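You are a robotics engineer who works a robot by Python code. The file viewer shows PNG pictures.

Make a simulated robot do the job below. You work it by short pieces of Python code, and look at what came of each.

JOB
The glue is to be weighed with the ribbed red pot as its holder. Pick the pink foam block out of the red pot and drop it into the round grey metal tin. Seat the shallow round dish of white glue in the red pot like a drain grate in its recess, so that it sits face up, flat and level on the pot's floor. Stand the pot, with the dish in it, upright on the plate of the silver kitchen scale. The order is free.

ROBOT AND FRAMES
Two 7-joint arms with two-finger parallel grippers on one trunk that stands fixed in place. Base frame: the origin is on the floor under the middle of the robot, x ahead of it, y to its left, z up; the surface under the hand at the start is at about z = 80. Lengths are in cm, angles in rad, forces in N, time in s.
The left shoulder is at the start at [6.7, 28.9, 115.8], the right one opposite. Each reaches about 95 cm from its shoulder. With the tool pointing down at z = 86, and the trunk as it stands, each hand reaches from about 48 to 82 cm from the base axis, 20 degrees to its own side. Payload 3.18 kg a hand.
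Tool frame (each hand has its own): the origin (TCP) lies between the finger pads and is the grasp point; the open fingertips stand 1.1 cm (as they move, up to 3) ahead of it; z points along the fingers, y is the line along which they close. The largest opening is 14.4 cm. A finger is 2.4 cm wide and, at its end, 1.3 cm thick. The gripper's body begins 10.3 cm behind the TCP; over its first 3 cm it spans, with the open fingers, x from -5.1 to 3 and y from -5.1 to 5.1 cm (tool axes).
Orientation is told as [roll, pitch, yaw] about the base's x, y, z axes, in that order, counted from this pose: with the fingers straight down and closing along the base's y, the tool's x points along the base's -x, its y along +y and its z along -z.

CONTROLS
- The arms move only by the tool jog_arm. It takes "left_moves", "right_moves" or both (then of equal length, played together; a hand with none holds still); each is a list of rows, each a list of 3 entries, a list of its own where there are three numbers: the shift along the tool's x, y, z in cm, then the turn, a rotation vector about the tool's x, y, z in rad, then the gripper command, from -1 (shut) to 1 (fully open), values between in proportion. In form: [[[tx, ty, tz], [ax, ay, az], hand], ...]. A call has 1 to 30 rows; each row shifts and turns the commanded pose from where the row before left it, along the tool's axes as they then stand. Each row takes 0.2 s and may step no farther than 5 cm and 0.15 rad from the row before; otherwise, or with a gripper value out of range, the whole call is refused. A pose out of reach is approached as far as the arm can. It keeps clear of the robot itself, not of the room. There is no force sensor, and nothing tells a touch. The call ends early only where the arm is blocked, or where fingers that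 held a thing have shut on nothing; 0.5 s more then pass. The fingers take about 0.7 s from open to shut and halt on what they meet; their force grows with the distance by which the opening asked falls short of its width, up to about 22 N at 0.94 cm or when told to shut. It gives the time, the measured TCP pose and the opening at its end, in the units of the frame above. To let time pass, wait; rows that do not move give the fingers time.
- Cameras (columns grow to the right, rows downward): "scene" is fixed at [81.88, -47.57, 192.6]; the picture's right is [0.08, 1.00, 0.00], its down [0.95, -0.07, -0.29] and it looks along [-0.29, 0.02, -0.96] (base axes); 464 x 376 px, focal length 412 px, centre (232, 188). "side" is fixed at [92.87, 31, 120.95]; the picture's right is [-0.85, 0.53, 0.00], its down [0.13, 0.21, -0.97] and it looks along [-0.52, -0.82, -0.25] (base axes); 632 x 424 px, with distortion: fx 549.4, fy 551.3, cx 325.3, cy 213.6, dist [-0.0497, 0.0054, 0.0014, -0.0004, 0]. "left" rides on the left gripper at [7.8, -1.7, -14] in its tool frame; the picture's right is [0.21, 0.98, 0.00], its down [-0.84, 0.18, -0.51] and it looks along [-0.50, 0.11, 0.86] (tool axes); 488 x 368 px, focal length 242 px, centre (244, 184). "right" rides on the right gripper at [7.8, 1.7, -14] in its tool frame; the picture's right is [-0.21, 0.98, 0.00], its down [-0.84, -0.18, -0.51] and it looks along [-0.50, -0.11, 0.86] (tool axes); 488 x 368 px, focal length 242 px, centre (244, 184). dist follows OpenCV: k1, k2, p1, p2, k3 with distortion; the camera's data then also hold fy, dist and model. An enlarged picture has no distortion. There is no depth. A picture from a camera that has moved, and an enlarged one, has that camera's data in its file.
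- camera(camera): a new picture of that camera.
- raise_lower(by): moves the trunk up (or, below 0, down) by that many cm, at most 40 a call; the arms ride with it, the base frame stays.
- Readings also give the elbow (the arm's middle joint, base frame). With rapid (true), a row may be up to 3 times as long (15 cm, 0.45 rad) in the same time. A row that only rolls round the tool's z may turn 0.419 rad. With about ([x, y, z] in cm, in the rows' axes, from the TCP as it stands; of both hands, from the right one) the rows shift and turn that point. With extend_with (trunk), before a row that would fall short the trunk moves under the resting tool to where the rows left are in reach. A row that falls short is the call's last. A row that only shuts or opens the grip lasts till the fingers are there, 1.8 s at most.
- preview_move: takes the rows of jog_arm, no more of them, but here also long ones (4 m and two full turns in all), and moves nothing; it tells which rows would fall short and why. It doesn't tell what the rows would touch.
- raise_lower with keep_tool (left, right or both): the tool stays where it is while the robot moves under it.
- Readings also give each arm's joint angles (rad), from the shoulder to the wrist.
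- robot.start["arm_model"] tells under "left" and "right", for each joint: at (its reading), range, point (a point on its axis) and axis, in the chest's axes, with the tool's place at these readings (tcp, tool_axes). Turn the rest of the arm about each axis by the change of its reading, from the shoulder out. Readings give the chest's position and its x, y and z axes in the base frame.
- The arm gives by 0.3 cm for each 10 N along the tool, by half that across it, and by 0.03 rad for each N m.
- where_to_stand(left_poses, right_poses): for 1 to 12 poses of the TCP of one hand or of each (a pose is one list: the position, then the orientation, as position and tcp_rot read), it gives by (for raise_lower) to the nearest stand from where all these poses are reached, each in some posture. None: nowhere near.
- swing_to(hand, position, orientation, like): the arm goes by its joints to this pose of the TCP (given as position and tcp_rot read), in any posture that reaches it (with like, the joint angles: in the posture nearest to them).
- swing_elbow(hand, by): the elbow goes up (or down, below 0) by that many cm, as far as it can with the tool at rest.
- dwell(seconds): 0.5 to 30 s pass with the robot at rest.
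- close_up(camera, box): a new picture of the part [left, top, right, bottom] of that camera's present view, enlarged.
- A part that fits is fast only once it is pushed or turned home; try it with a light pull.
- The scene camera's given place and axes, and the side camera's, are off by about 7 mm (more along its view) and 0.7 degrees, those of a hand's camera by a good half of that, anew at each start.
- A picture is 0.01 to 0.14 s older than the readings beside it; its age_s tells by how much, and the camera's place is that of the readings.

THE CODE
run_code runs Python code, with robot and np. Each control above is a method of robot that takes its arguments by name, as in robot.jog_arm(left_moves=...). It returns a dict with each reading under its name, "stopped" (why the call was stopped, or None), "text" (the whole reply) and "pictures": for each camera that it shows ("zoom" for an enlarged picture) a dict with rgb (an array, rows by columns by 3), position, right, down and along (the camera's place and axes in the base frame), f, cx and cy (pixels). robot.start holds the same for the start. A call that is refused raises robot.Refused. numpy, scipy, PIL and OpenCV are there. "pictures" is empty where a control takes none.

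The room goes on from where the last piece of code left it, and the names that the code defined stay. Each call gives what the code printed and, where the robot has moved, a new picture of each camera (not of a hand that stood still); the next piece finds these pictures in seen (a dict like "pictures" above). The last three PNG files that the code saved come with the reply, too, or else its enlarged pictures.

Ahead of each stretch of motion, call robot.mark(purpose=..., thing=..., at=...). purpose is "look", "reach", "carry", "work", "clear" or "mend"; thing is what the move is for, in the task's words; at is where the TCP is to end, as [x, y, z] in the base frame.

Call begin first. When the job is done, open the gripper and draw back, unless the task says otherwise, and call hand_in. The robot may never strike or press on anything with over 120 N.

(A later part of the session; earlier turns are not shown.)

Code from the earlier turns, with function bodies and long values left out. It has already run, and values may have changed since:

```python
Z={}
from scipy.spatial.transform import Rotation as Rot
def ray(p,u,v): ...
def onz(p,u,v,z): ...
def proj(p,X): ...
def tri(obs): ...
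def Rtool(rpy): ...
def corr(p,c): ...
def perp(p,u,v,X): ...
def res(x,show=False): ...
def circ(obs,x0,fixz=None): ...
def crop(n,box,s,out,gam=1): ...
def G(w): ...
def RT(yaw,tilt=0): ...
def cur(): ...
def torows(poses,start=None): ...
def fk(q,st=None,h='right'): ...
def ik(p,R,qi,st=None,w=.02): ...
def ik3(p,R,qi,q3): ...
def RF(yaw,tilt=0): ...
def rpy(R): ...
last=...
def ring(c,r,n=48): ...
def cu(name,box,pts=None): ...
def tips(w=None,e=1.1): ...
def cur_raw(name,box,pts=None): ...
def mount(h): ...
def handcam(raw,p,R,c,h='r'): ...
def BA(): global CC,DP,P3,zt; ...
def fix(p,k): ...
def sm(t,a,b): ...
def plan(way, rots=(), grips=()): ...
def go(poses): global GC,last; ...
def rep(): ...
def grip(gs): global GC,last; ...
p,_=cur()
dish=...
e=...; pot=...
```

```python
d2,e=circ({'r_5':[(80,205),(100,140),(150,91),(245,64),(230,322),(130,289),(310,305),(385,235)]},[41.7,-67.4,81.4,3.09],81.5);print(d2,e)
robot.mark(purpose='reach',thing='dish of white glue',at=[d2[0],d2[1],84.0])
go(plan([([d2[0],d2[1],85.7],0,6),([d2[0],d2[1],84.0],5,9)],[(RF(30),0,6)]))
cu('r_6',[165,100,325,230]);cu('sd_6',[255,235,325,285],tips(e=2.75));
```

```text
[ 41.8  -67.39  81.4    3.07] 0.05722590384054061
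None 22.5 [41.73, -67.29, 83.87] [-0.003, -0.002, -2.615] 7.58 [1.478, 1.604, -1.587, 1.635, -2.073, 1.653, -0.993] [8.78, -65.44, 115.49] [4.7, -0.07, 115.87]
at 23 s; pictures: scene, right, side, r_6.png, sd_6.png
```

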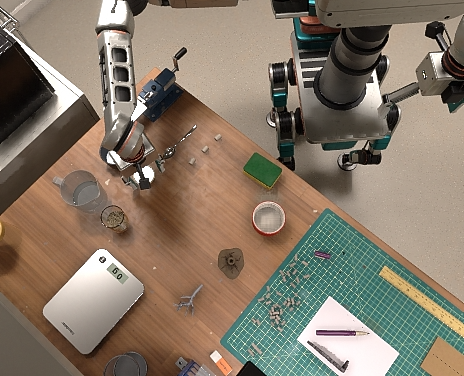

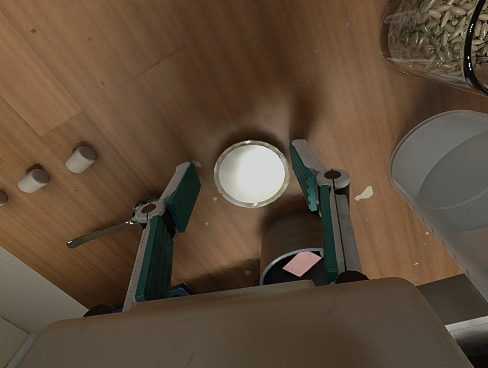

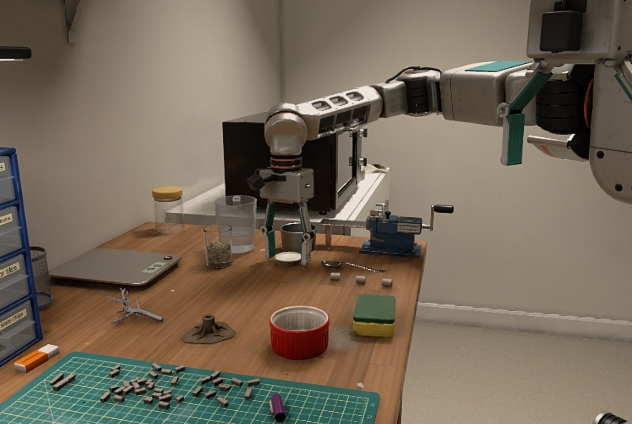

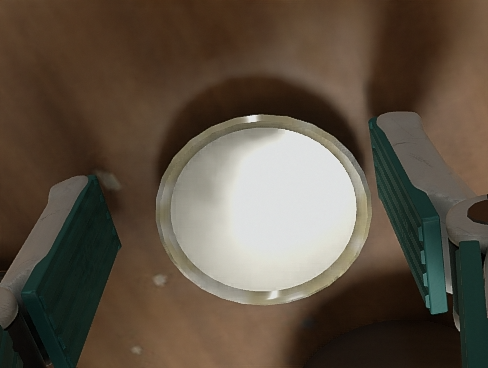

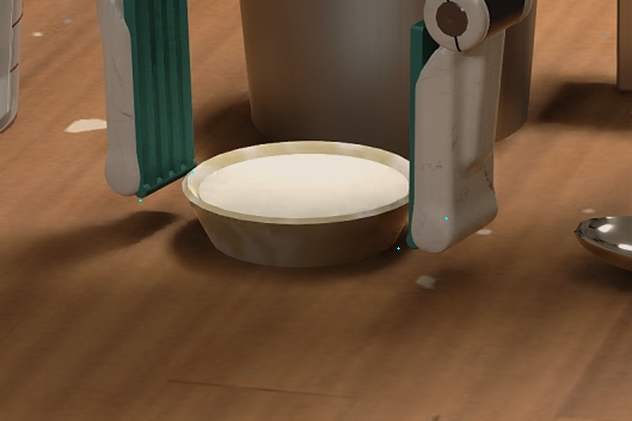

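```python
import time
time.sleep(1.0)
cu('r_7',[165,100,325,230]);cu('sd_7',[255,235,325,285])
d3,e=circ({'r_6':[(156,212),(372,208),(262,114),(265,305)],'sd_6':[(182,186),(300,141),(300,224)]},[41.2,-68,81.4,3.09]);print(d3,e)
p,R=cur();print('in tool',R.T@(d3[:3]-p))
print('tips',tri([('r_6',369,120),('sd_6',141,198)]),tri([('r_6',96,175),('sd_6',407,248)]),tips(e=2.75))
```

```text
[ 41.09 -68.19  81.44   3.04] 0.12596863211871664
in tool [-1.    0.47  2.43]
tips (array([ 44.63, -70.  ,  81.13]), [0.02, 0.02]) (array([ 40.7 , -63.36,  81.05]), [0.08, 0.08]) [[ 38.78 -64.61  81.13]
 [ 42.59 -71.17  81.11]
 [ 40.85 -63.41  81.13]
 [ 44.66 -69.96  81.11]]
at 23 s; pictures: r_7.png, sd_7.png
```

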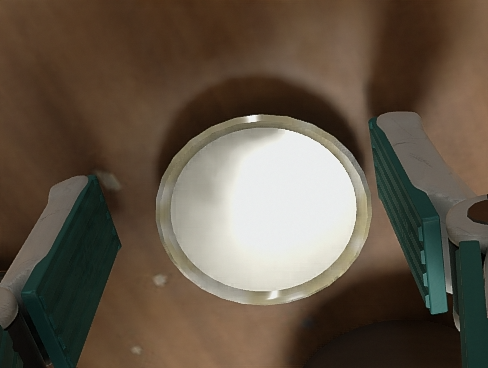

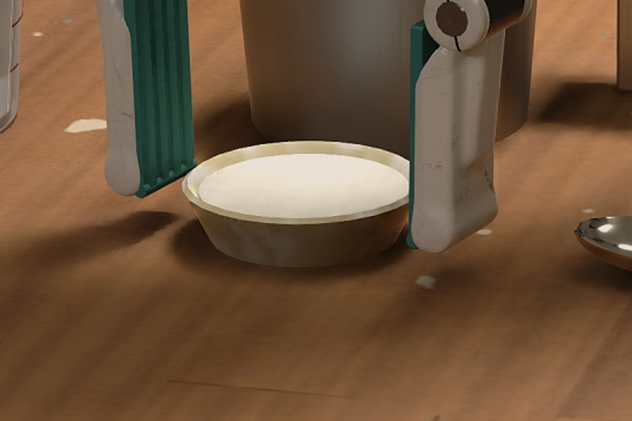

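```python
robot.mark(purpose='reach',thing='dish of white glue',at=[d3[0],d3[1],83.85])
go(plan([([d3[0],d3[1],83.83],0,3)]))
cu('r_8',[165,100,325,230],ring(d3,3.07));cu('sd_8',[255,235,325,285],np.r_[tips(e=2.75),ring(d3,3.07)]);
```

```text
None 23.5 [41.07, -68.22, 83.84] [-0.003, -0.001, -2.614] 7.58 [1.473, 1.618, -1.585, 1.625, -2.065, 1.648, -1.016] [8.1, -65.39, 115.08] [4.69, -0.07, 115.87]
at 23 s; pictures: scene, right, side, r_8.png, sd_8.png
```

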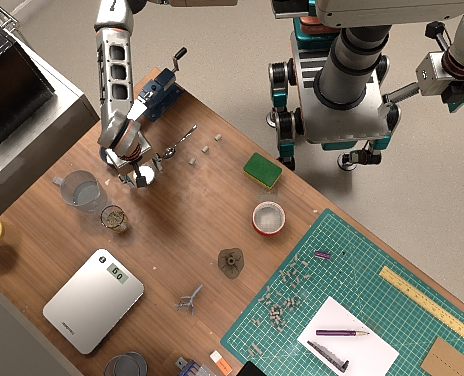

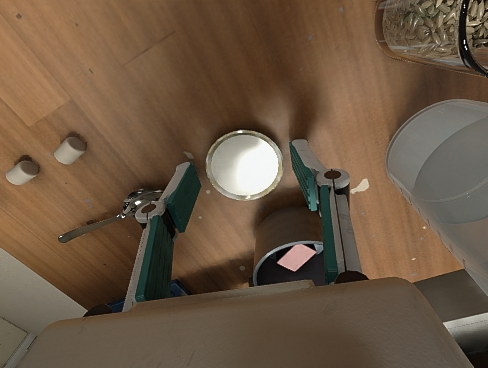

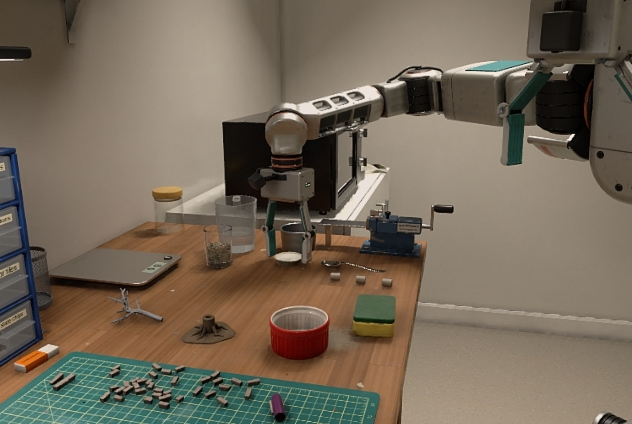

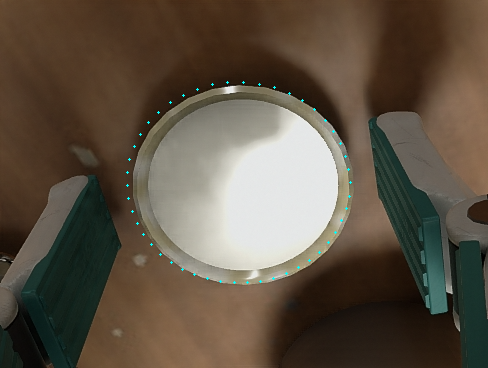

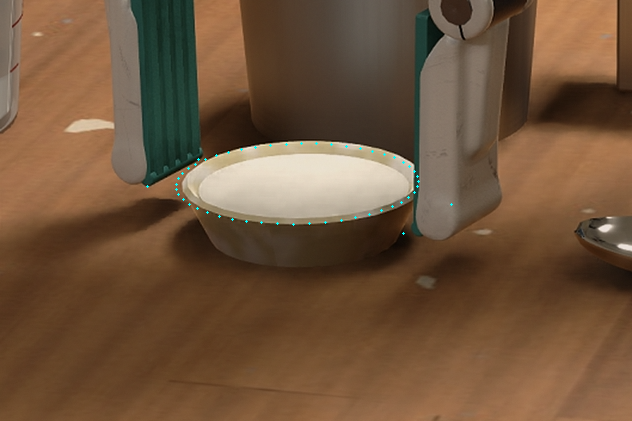

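```python
grip([G(6.6),G(5.55)])
cu('r_9',[165,100,325,230])
assert 5.8<last['right_gripper_width']<6.5
robot.mark(purpose='carry',thing='dish of white glue',at=[56.76,-35.07,87.5])
p,_=cur()
go(plan([([p[0],p[1],90.5],0,8),([56.76,-35.07,90.5],4,21),([56.76,-35.07,88.6],19,24)],[(RF(30),4,20)]))
cu('r_10',[165,90,325,220]);cu('sd_10',[255,275,345,365],tips(e=2.9));
```

```text
None 24.5 [41.05, -68.23, 83.84] [0.0, 0.007, -2.612] 6.18 [1.471, 1.625, -1.585, 1.632, -2.059, 1.634, -1.011] [8.0, -65.15, 115.36] [4.7, -0.07, 115.87]
None 29.7 [57.1, -35.1, 88.61] [-0.002, -0.003, -2.626] 6.18 [1.583, 0.935, -1.527, 1.707, -2.225, 1.902, -0.358] [30.58, -56.36, 114.33] [4.76, -0.05, 115.92]
at 30 s; pictures: scene, right, side, r_9.png, r_10.png, sd_10.png
```

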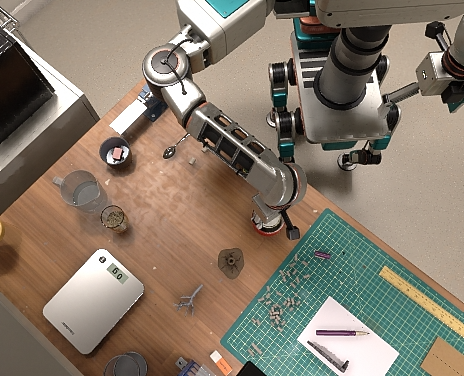

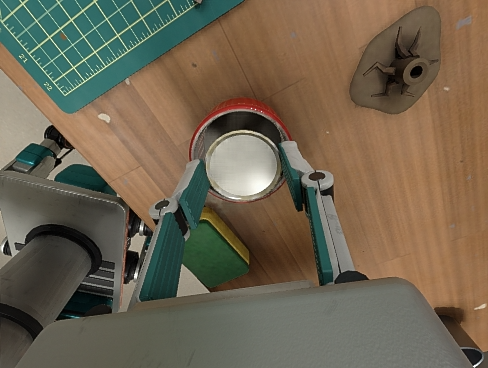

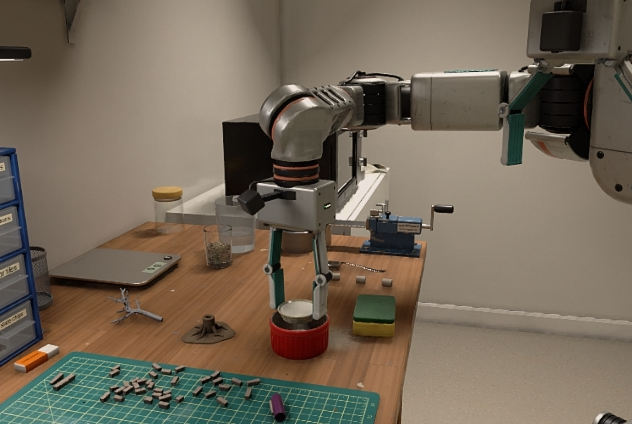

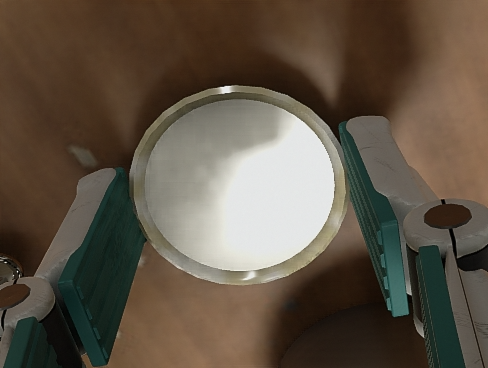

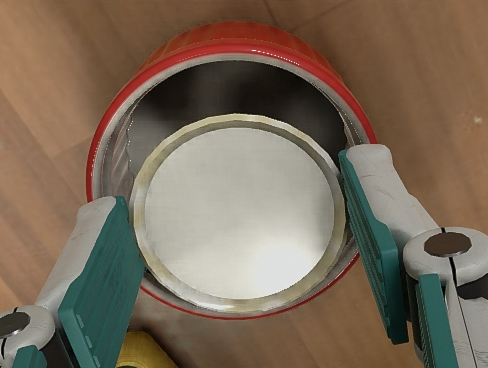

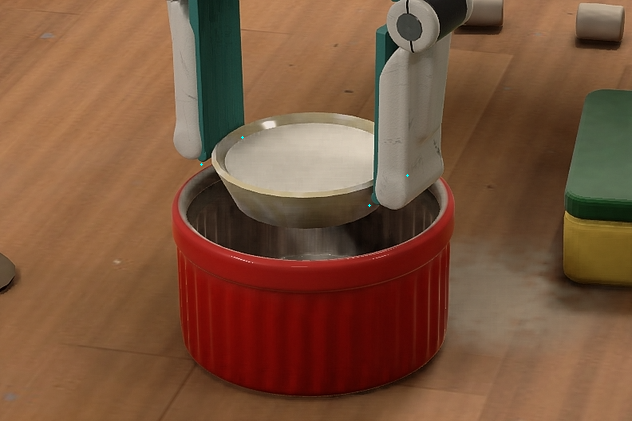

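```python
d4,e=circ({'r_10':[(130,213),(346,211),(238,113.5),(238,312.5)],'sd_10':[(210,156),(302,112),(302,198)]},[57,-35.1,86.2,3.07]);print(d4,e)
p4,e=circ({'r_10':[(86,195),(120,95),(330,285),(235,319),(165,302),(365,122)],'sd_10':[(172,208),(454,204)]},[56.7,-35,84.4,4.48],84.43);print(p4,e)
print('tips',tri([('r_10',339,152),('sd_10',204,162)]),tri([('r_10',123,197),('sd_10',374,204)]),tips(e=2.9))
```

```text
[ 57.04 -35.09  86.24   3.02] 0.10415530010193152
[ 56.87 -34.95  84.4    4.43] 0.09984116948082099
tips (array([ 59.6 , -37.14,  85.77]), [0.02, 0.02]) (array([ 56.47, -31.85,  85.66]), [0.07, 0.07]) [[ 54.52 -33.    85.72]
 [ 57.57 -38.38  85.71]
 [ 56.61 -31.82  85.71]
 [ 59.66 -37.2   85.7 ]]
at 30 s; pictures: none, as the robot has not moved
```

```python
p,_=cur()
go(plan([(p+[-.26,.06,-1.18],0,5)],[(RF(30),0,3)]))
cu('r_11',[165,90,325,220]);cu('sd_11',[255,285,345,365],ring(pot,4.48));
```

```text
None 30.8 [56.77, -35.21, 87.58] [0.0, -0.001, -2.614] 6.18 [1.56, 0.939, -1.527, 1.716, -2.231, 1.878, -0.351] [30.74, -56.51, 113.71] [4.77, -0.05, 115.93]
at 31 s; pictures: scene, right, side, r_11.png, sd_11.png
```

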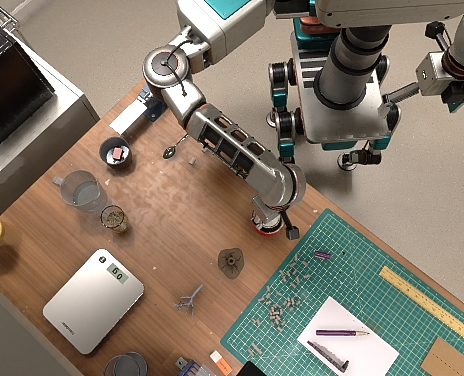

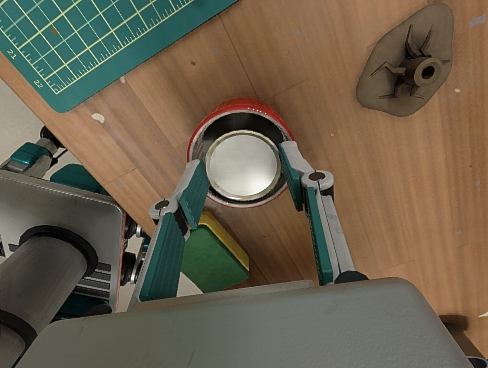

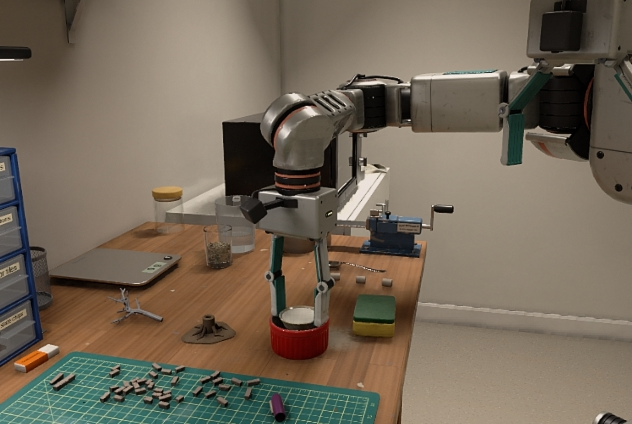

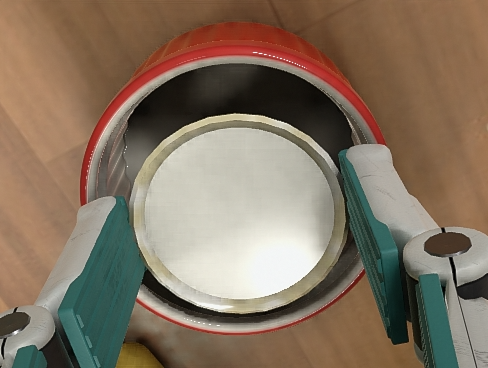

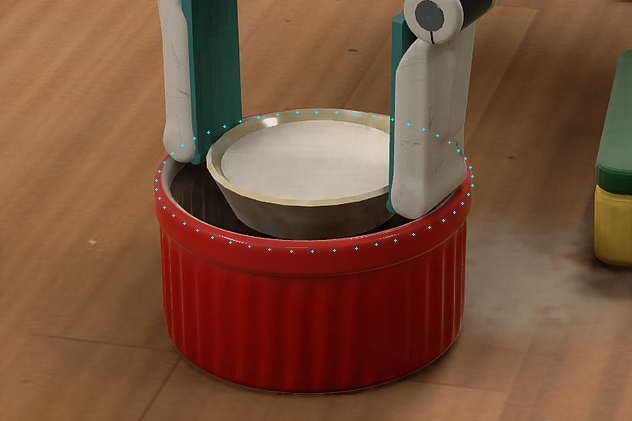

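```python
robot.mark(purpose='clear',thing='dish of white glue',at=list(cur()[0]))
grip([G(7.3)])
cu('r_12',[165,90,325,220],ring([56.75,-35.05,82.42],3.07));cu('sd_12',[255,285,345,365],ring([56.75,-35.05,82.42],3.07));cu('l_12',[15,100,100,180]);
```

```text
None 31.6 [56.73, -34.99, 87.48] [0.0, 0.001, -2.616] 7.31 [1.557, 0.941, -1.527, 1.721, -2.231, 1.876, -0.344] [30.66, -56.37, 113.61] [4.75, -0.04, 115.92]
at 32 s; pictures: scene, right, side, r_12.png, sd_12.png, l_12.png
```

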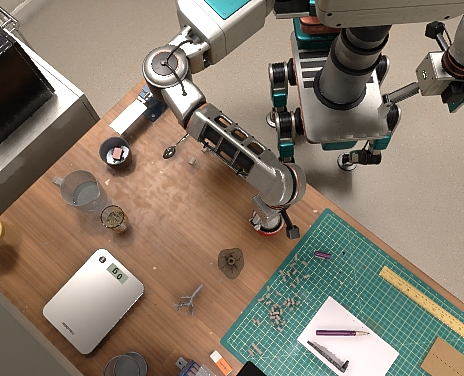

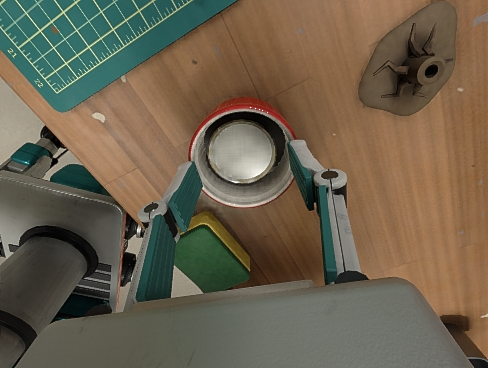

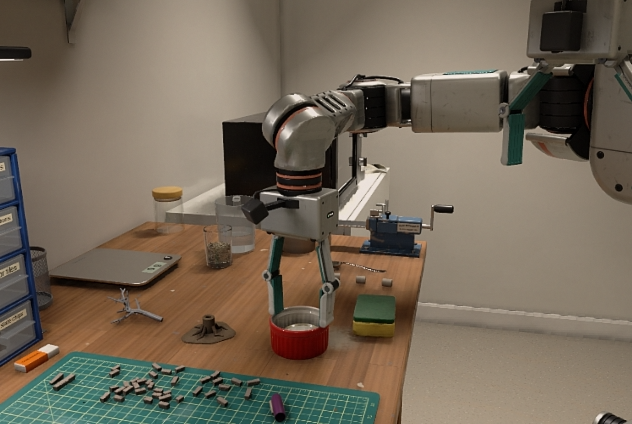

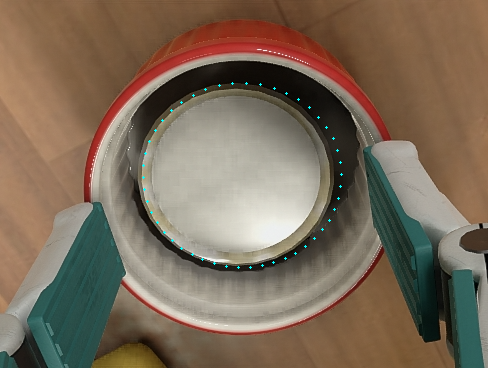

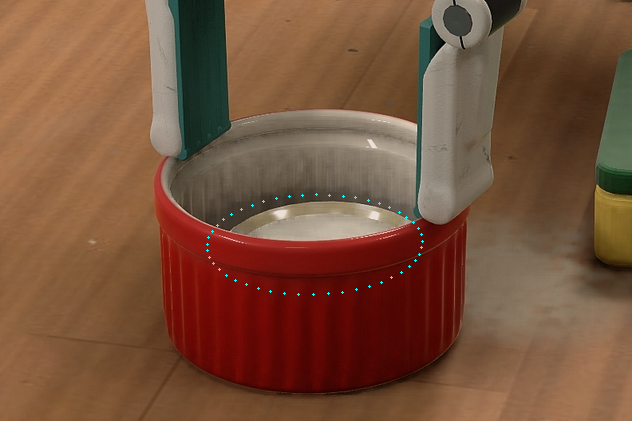

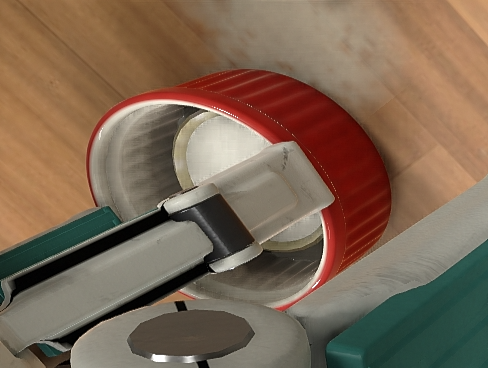

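```python
print(circ({'r_12':[(140,176),(331,175),(235,88),(237,265)],'sd_12':[(320,201),(250,215),(390,210)],'l_12':[(174,150),(200,112),(290,252),(183,183)]},[56.7,-35,82.4,3.07]))
SC=np.mean([onz(Z['sc_scale'],u,v,81.87) for u,v in[(247,17),(376,130),(209,324),(81,200)]],axis=0);print(SC)
def tcp(c,R): return np.array(c)-1.1*R[:,2]
for t,y0,y1 in[(40,10,-18),(42,10,-18),(45,10,-18),(45,12,-16),(40,5,-23)]:
    Ra,Rb=RF(y0,t),RF(y1,t)
    a=tcp([56.75,-35.04,84.1],Ra);b=tcp([73.5,-81.3,85.97],Rb)
    print(t,y0,y1,robot.preview_move(right_moves=torows([(a+[0,0,2],Ra,0),(a,Ra,0),(a+[0,0,6.5],Ra,0),(b+[0,0,4.5],Rb,0),(b,Rb,0),(b-10*Rb[:,2]+[0,0,3],Rb,0)]))['text'])
```

```text
(array([ 56.52, -34.88,  82.2 ,   3.01]), np.float64(0.11987026611178726))
[ 73.68 -81.5   81.87]
40 10 -18 every row is in reach
42 10 -18 every row is in reach
45 10 -18 every row is in reach
45 12 -16 every row is in reach
40 5 -23 every row is in reach
at 32 s; pictures: scene, side
```

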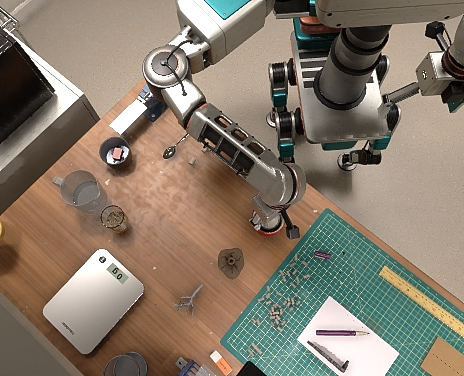

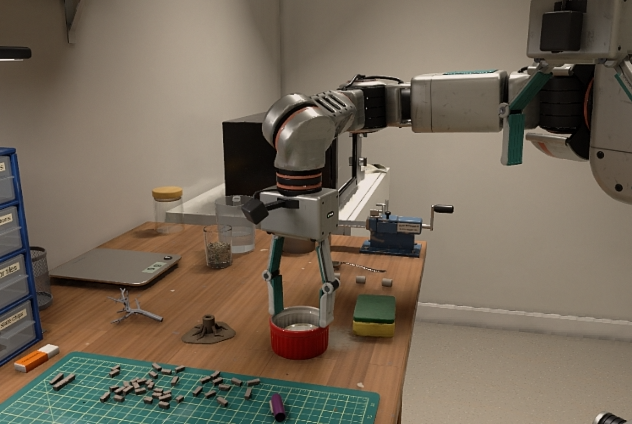

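```python
Ra,Rb=RF(10,42),RF(-18,42)
a=tcp([56.75,-35.04,84.05],Ra)
ps=plan([(cur()[0]+[0,0,.6],0,2),(a,4,14)],[(Ra,2,13)],[(G(11.8),0,2)])
t=robot.preview_move(right_moves=torows(ps))['text'];print(t)
assert 'every row' in t
robot.mark(purpose='reach',thing='red pot',at=a.tolist())
go(ps)
cu('r_13',[130,80,360,260],ring(pot,4.48));cu('sd_13',[255,265,375,365],ring(pot,4.48));cu('sc_13',[238,188,298,248],ring(pot,4.48));print(a)
```

```text
every row is in reach
None 34.6 [55.94, -35.28, 84.88] [-0.002, 0.732, -2.967] 11.82 [1.115, 1.307, -1.367, 2.241, -2.786, 1.093, 0.724] [17.71, -63.34, 109.61] [4.76, -0.06, 115.92]
[ 56.03 -35.17  84.87]
at 35 s; pictures: scene, right, side, r_13.png, sd_13.png, sc_13.png
```

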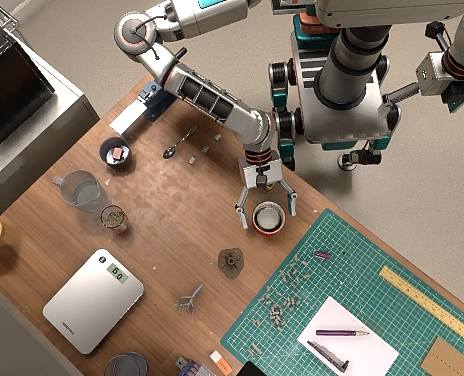

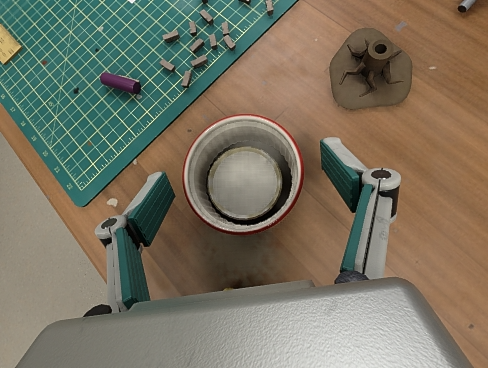

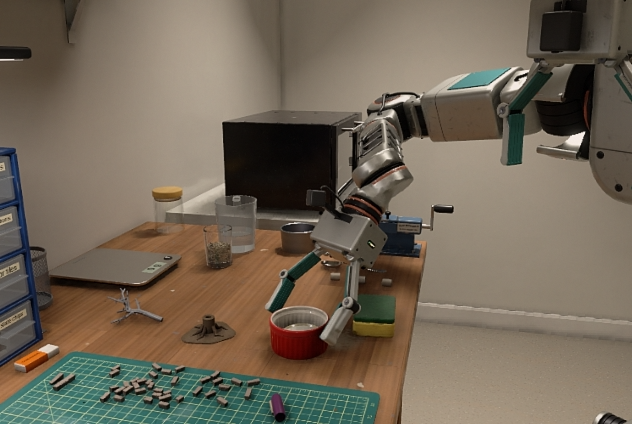

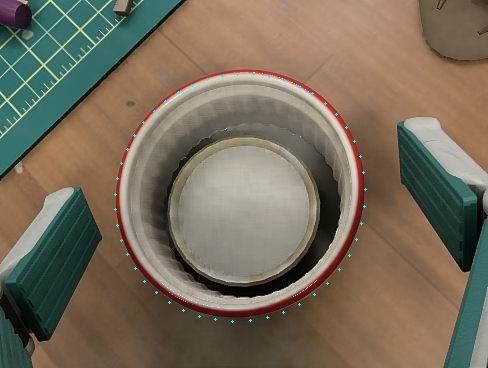

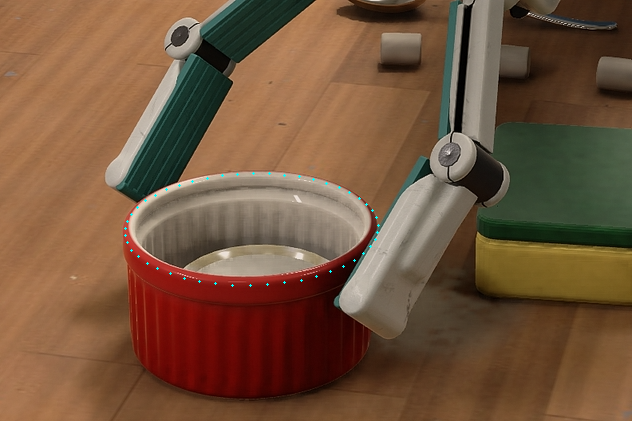

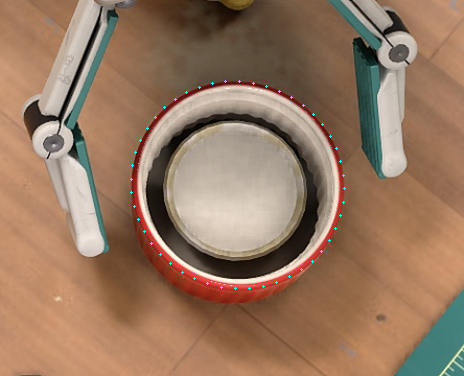

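```python
def carry():
    p,R=cur();Rz=Rot.from_euler('z',-28,degrees=True).as_matrix()
    c=np.array([56.73,-35.08,80.01]);b=np.array([73.55,-81.35,81.87])+Rz@(p-c)
    return plan([(p+[0,0,6],0,8),([b[0],b[1],p[2]+6],4,27),(b+[0,0,1.2],24,30)],[(Rz@R,6,27)]),b
ps,b=carry();t=robot.preview_move(right_moves=torows(ps))['text'];print(t,b)
assert 'every row' in t
grip([G(9.6),G(7.8)])
cu('r_14',[130,80,360,260],ring(pot,4.48));cu('sd_14',[255,265,375,365],ring(pot,4.48));cu('sc_14',[30,240,160,376],ring(SC,4.25));
```

```text
every row is in reach [ 72.76 -81.16  86.74]
None 35.8 [55.94, -35.26, 84.86] [-0.004, 0.732, -2.967] 8.88 [1.115, 1.309, -1.367, 2.241, -2.786, 1.091, 0.726] [17.71, -63.34, 109.61] [4.77, -0.05, 115.92]
at 36 s; pictures: scene, right, side, r_14.png, sd_14.png, sc_14.png
```

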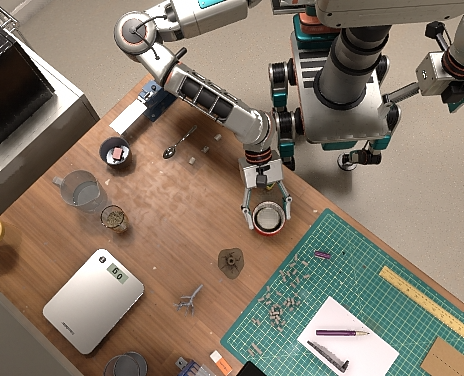

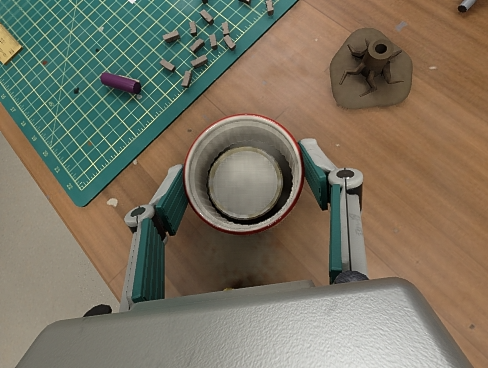

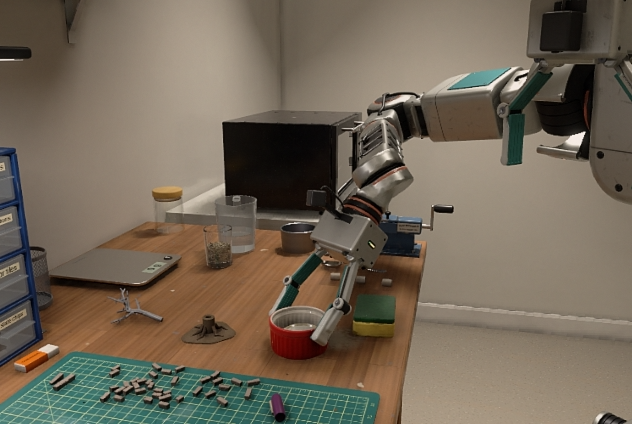

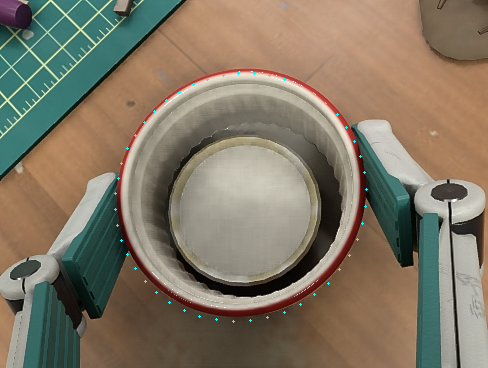

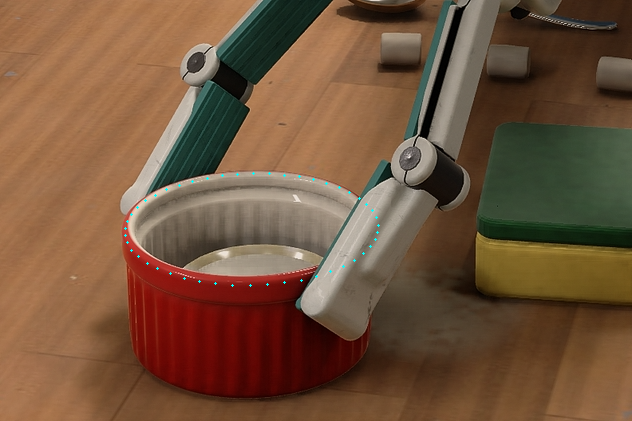

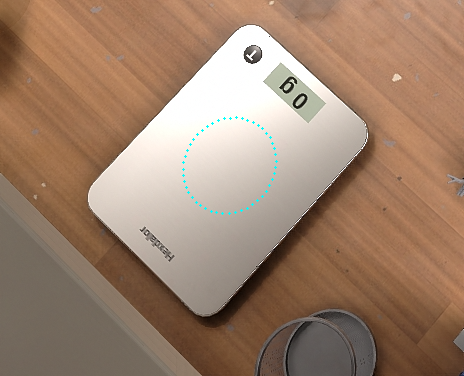

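```python
ps,b=carry();Rgoal=ps[-1][1]
robot.mark(purpose='carry',thing='red pot with the dish',at=b.tolist())
go(ps)
c=np.array([73.55,-81.35,81.87])
cu('r_15',[130,80,360,260]);cu('sd_15',[50,205,190,300],np.r_[ring(c+[0,0,1.2],4.25),ring(c+[0,0,1.2+4.42],4.48)]);cu('sc_15',[30,240,160,376]);
```

```text
None 42.2 [72.62, -81.27, 88.06] [0.0, 0.733, 2.825] 8.88 [1.342, 0.974, -1.161, 0.504, -1.85, 0.902, -0.499] [28.86, -57.11, 110.02] [4.77, -0.13, 116.04]
at 42 s; pictures: scene, right, side, r_15.png, sd_15.png, sc_15.png
```

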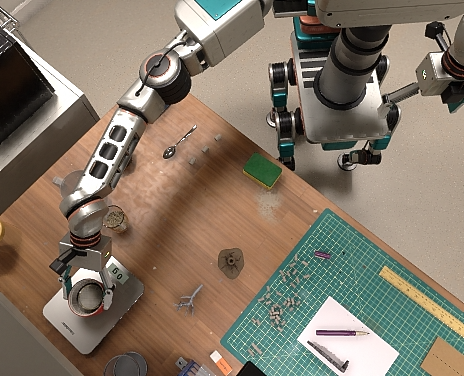

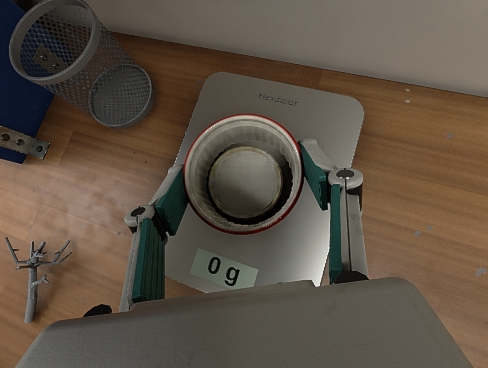

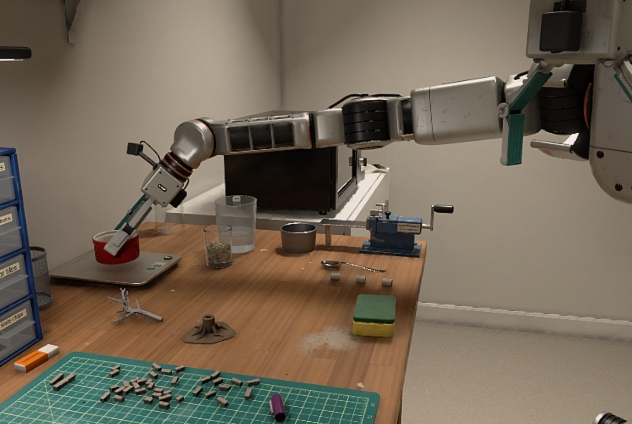

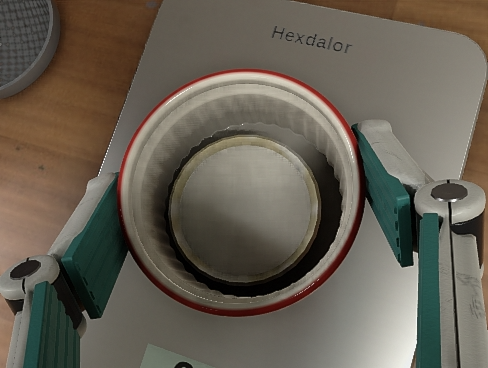

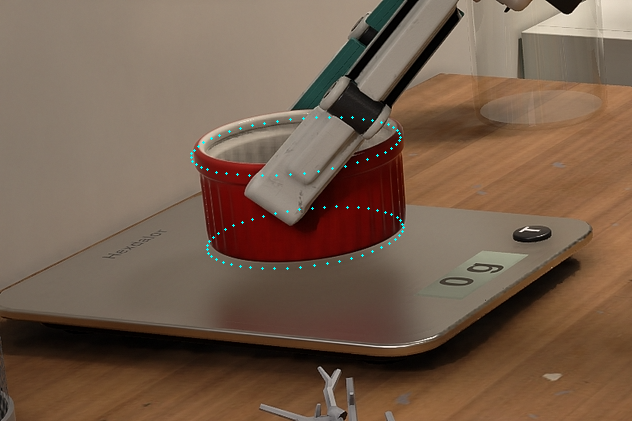

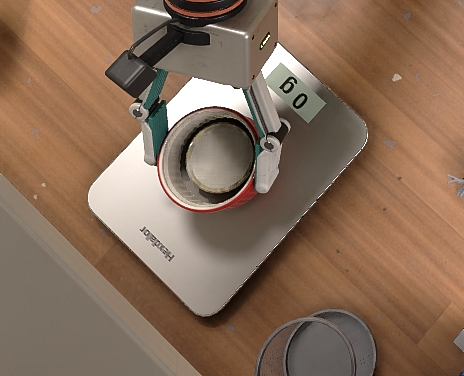

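```python
go(plan([(cur()[0]+[0,0,-1.42],0,6)]))
cu('sd_16',[50,205,190,300],np.r_[ring(c,4.25),ring(c+[0,0,4.42],4.48)]);
```

```text
None 43.5 [72.75, -81.34, 86.67] [0.0, 0.733, 2.827] 8.88 [1.319, 0.958, -1.147, 0.475, -1.827, 0.878, -0.518] [28.79, -56.72, 109.46] [4.76, -0.12, 116.04]
at 44 s; pictures: scene, right, side, sd_16.png
```

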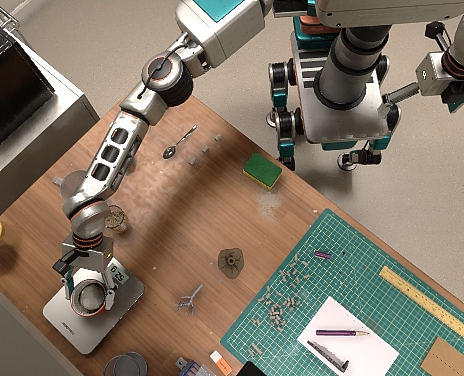

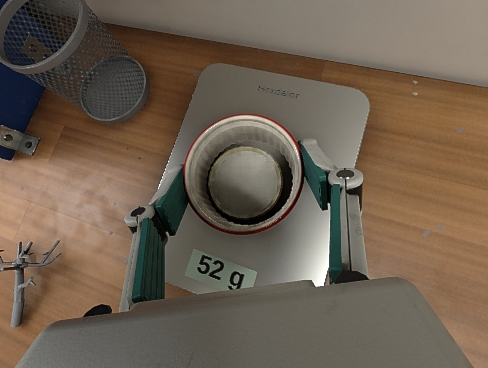

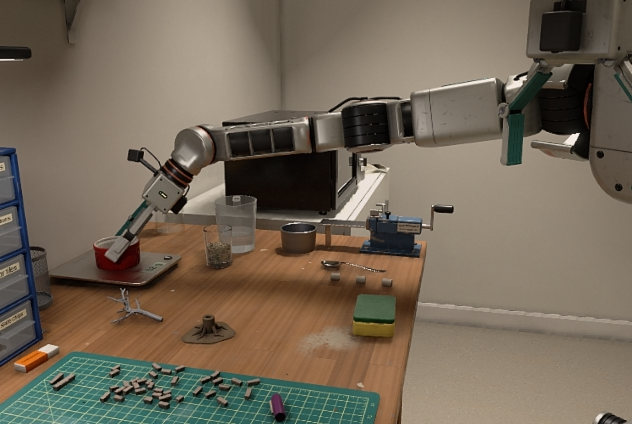

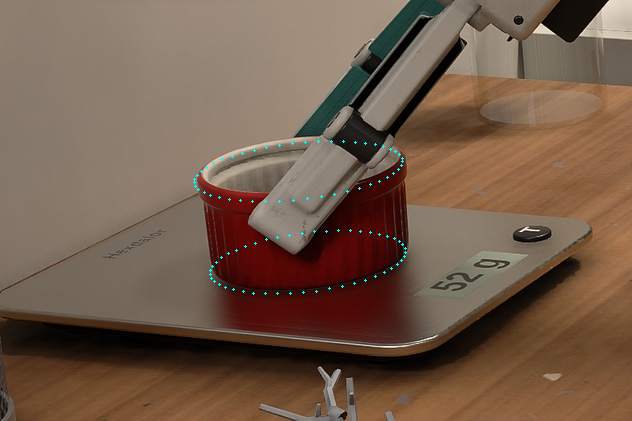

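```python
p,R=cur();e=p-13*R[:,2]+[0,1,5]
t=robot.preview_move(right_moves=torows(plan([(e,0,9)])))['text'];print(t)
assert 'every row' in t
robot.mark(purpose='clear',thing='red pot',at=e.tolist())
grip([G(12.5)])
go(plan([(e,0,9)]))
cu('r_17',[180,60,320,200]);cu('sd_17',[50,205,190,300]);cu('sc_17',[55,255,135,325]);
```

```text
every row is in reach
None 44.3 [72.77, -81.32, 86.66] [0.0, 0.733, 2.827] 12.53 [1.321, 0.955, -1.147, 0.471, -1.826, 0.878, -0.522] [29.2, -56.84, 109.34] [4.74, -0.1, 116.04]
None 46.7 [64.45, -77.55, 101.17] [0.0, 0.733, 2.827] 12.53 [1.447, 1.391, -1.19, 1.253, -2.112, 1.176, -0.133] [15.89, -64.17, 115.25] [4.74, -0.1, 116.04]
at 47 s; pictures: scene, right, side, r_17.png, sd_17.png, sc_17.png
```

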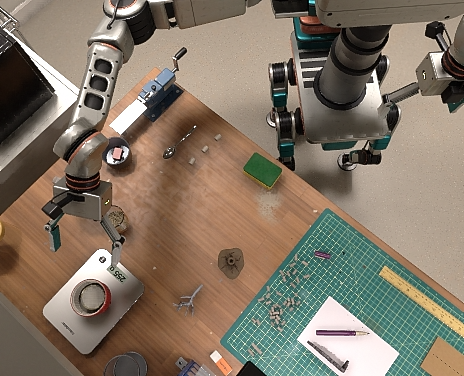

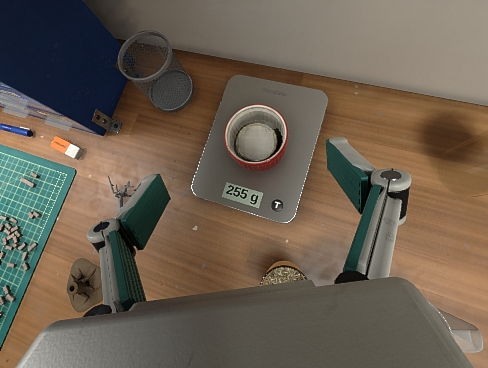

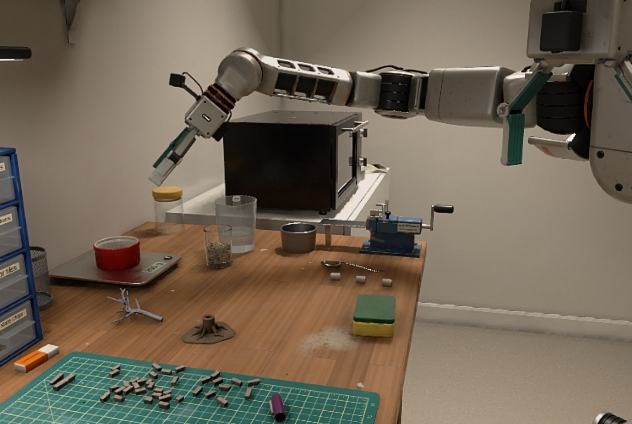

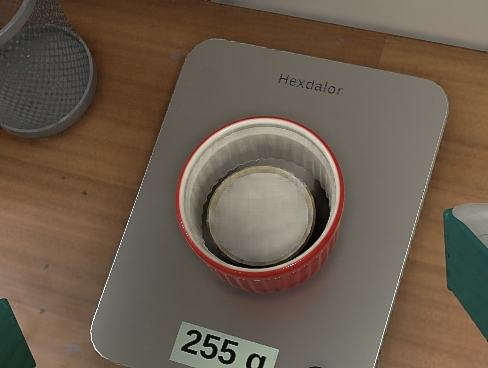

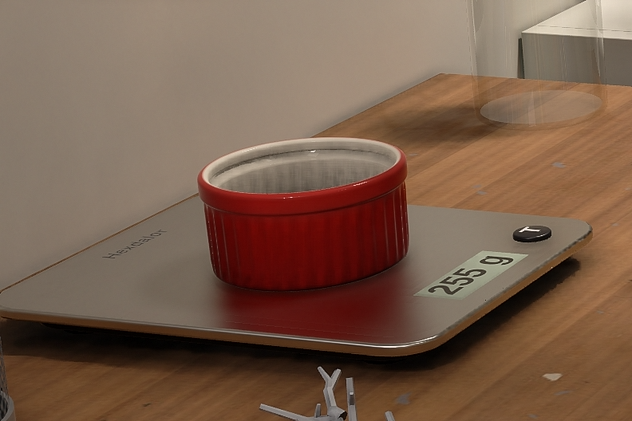

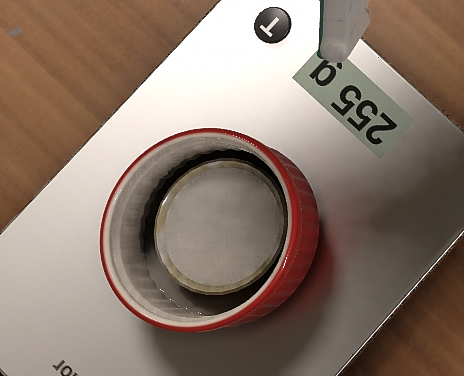

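```python
d5,e=circ({'r_17':[(206,216),(315,215),(260,165.5),(260,265)],'sc_17':[(154,227),(283,225),(222,158),(215,295)]},[73.3,-81,84.2,3.07]);print(d5,e)
cu('r_18',[220,100,295,175],ring(d5,d5[3]));cu('sc_18',[62,268,122,328],ring(d5,d5[3]));cu('sc_19',[86,122,146,182]);
```

```text
[ 73.24 -81.16  84.25   3.01] 0.1403391692742235
at 47 s; pictures: r_18.png, sc_18.png, sc_19.png
```

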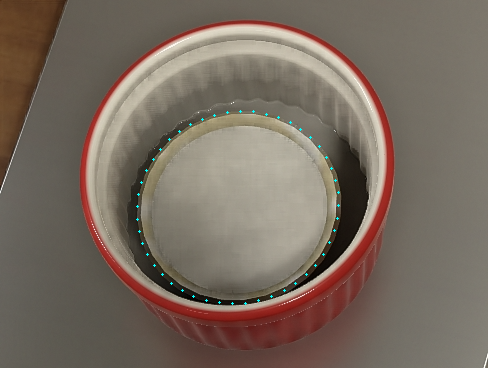

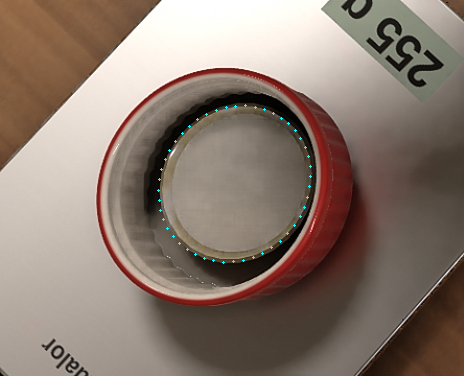

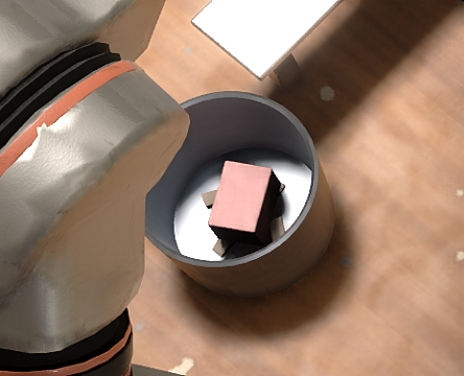

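Request:
hand_in()

```text
Handed in.
```

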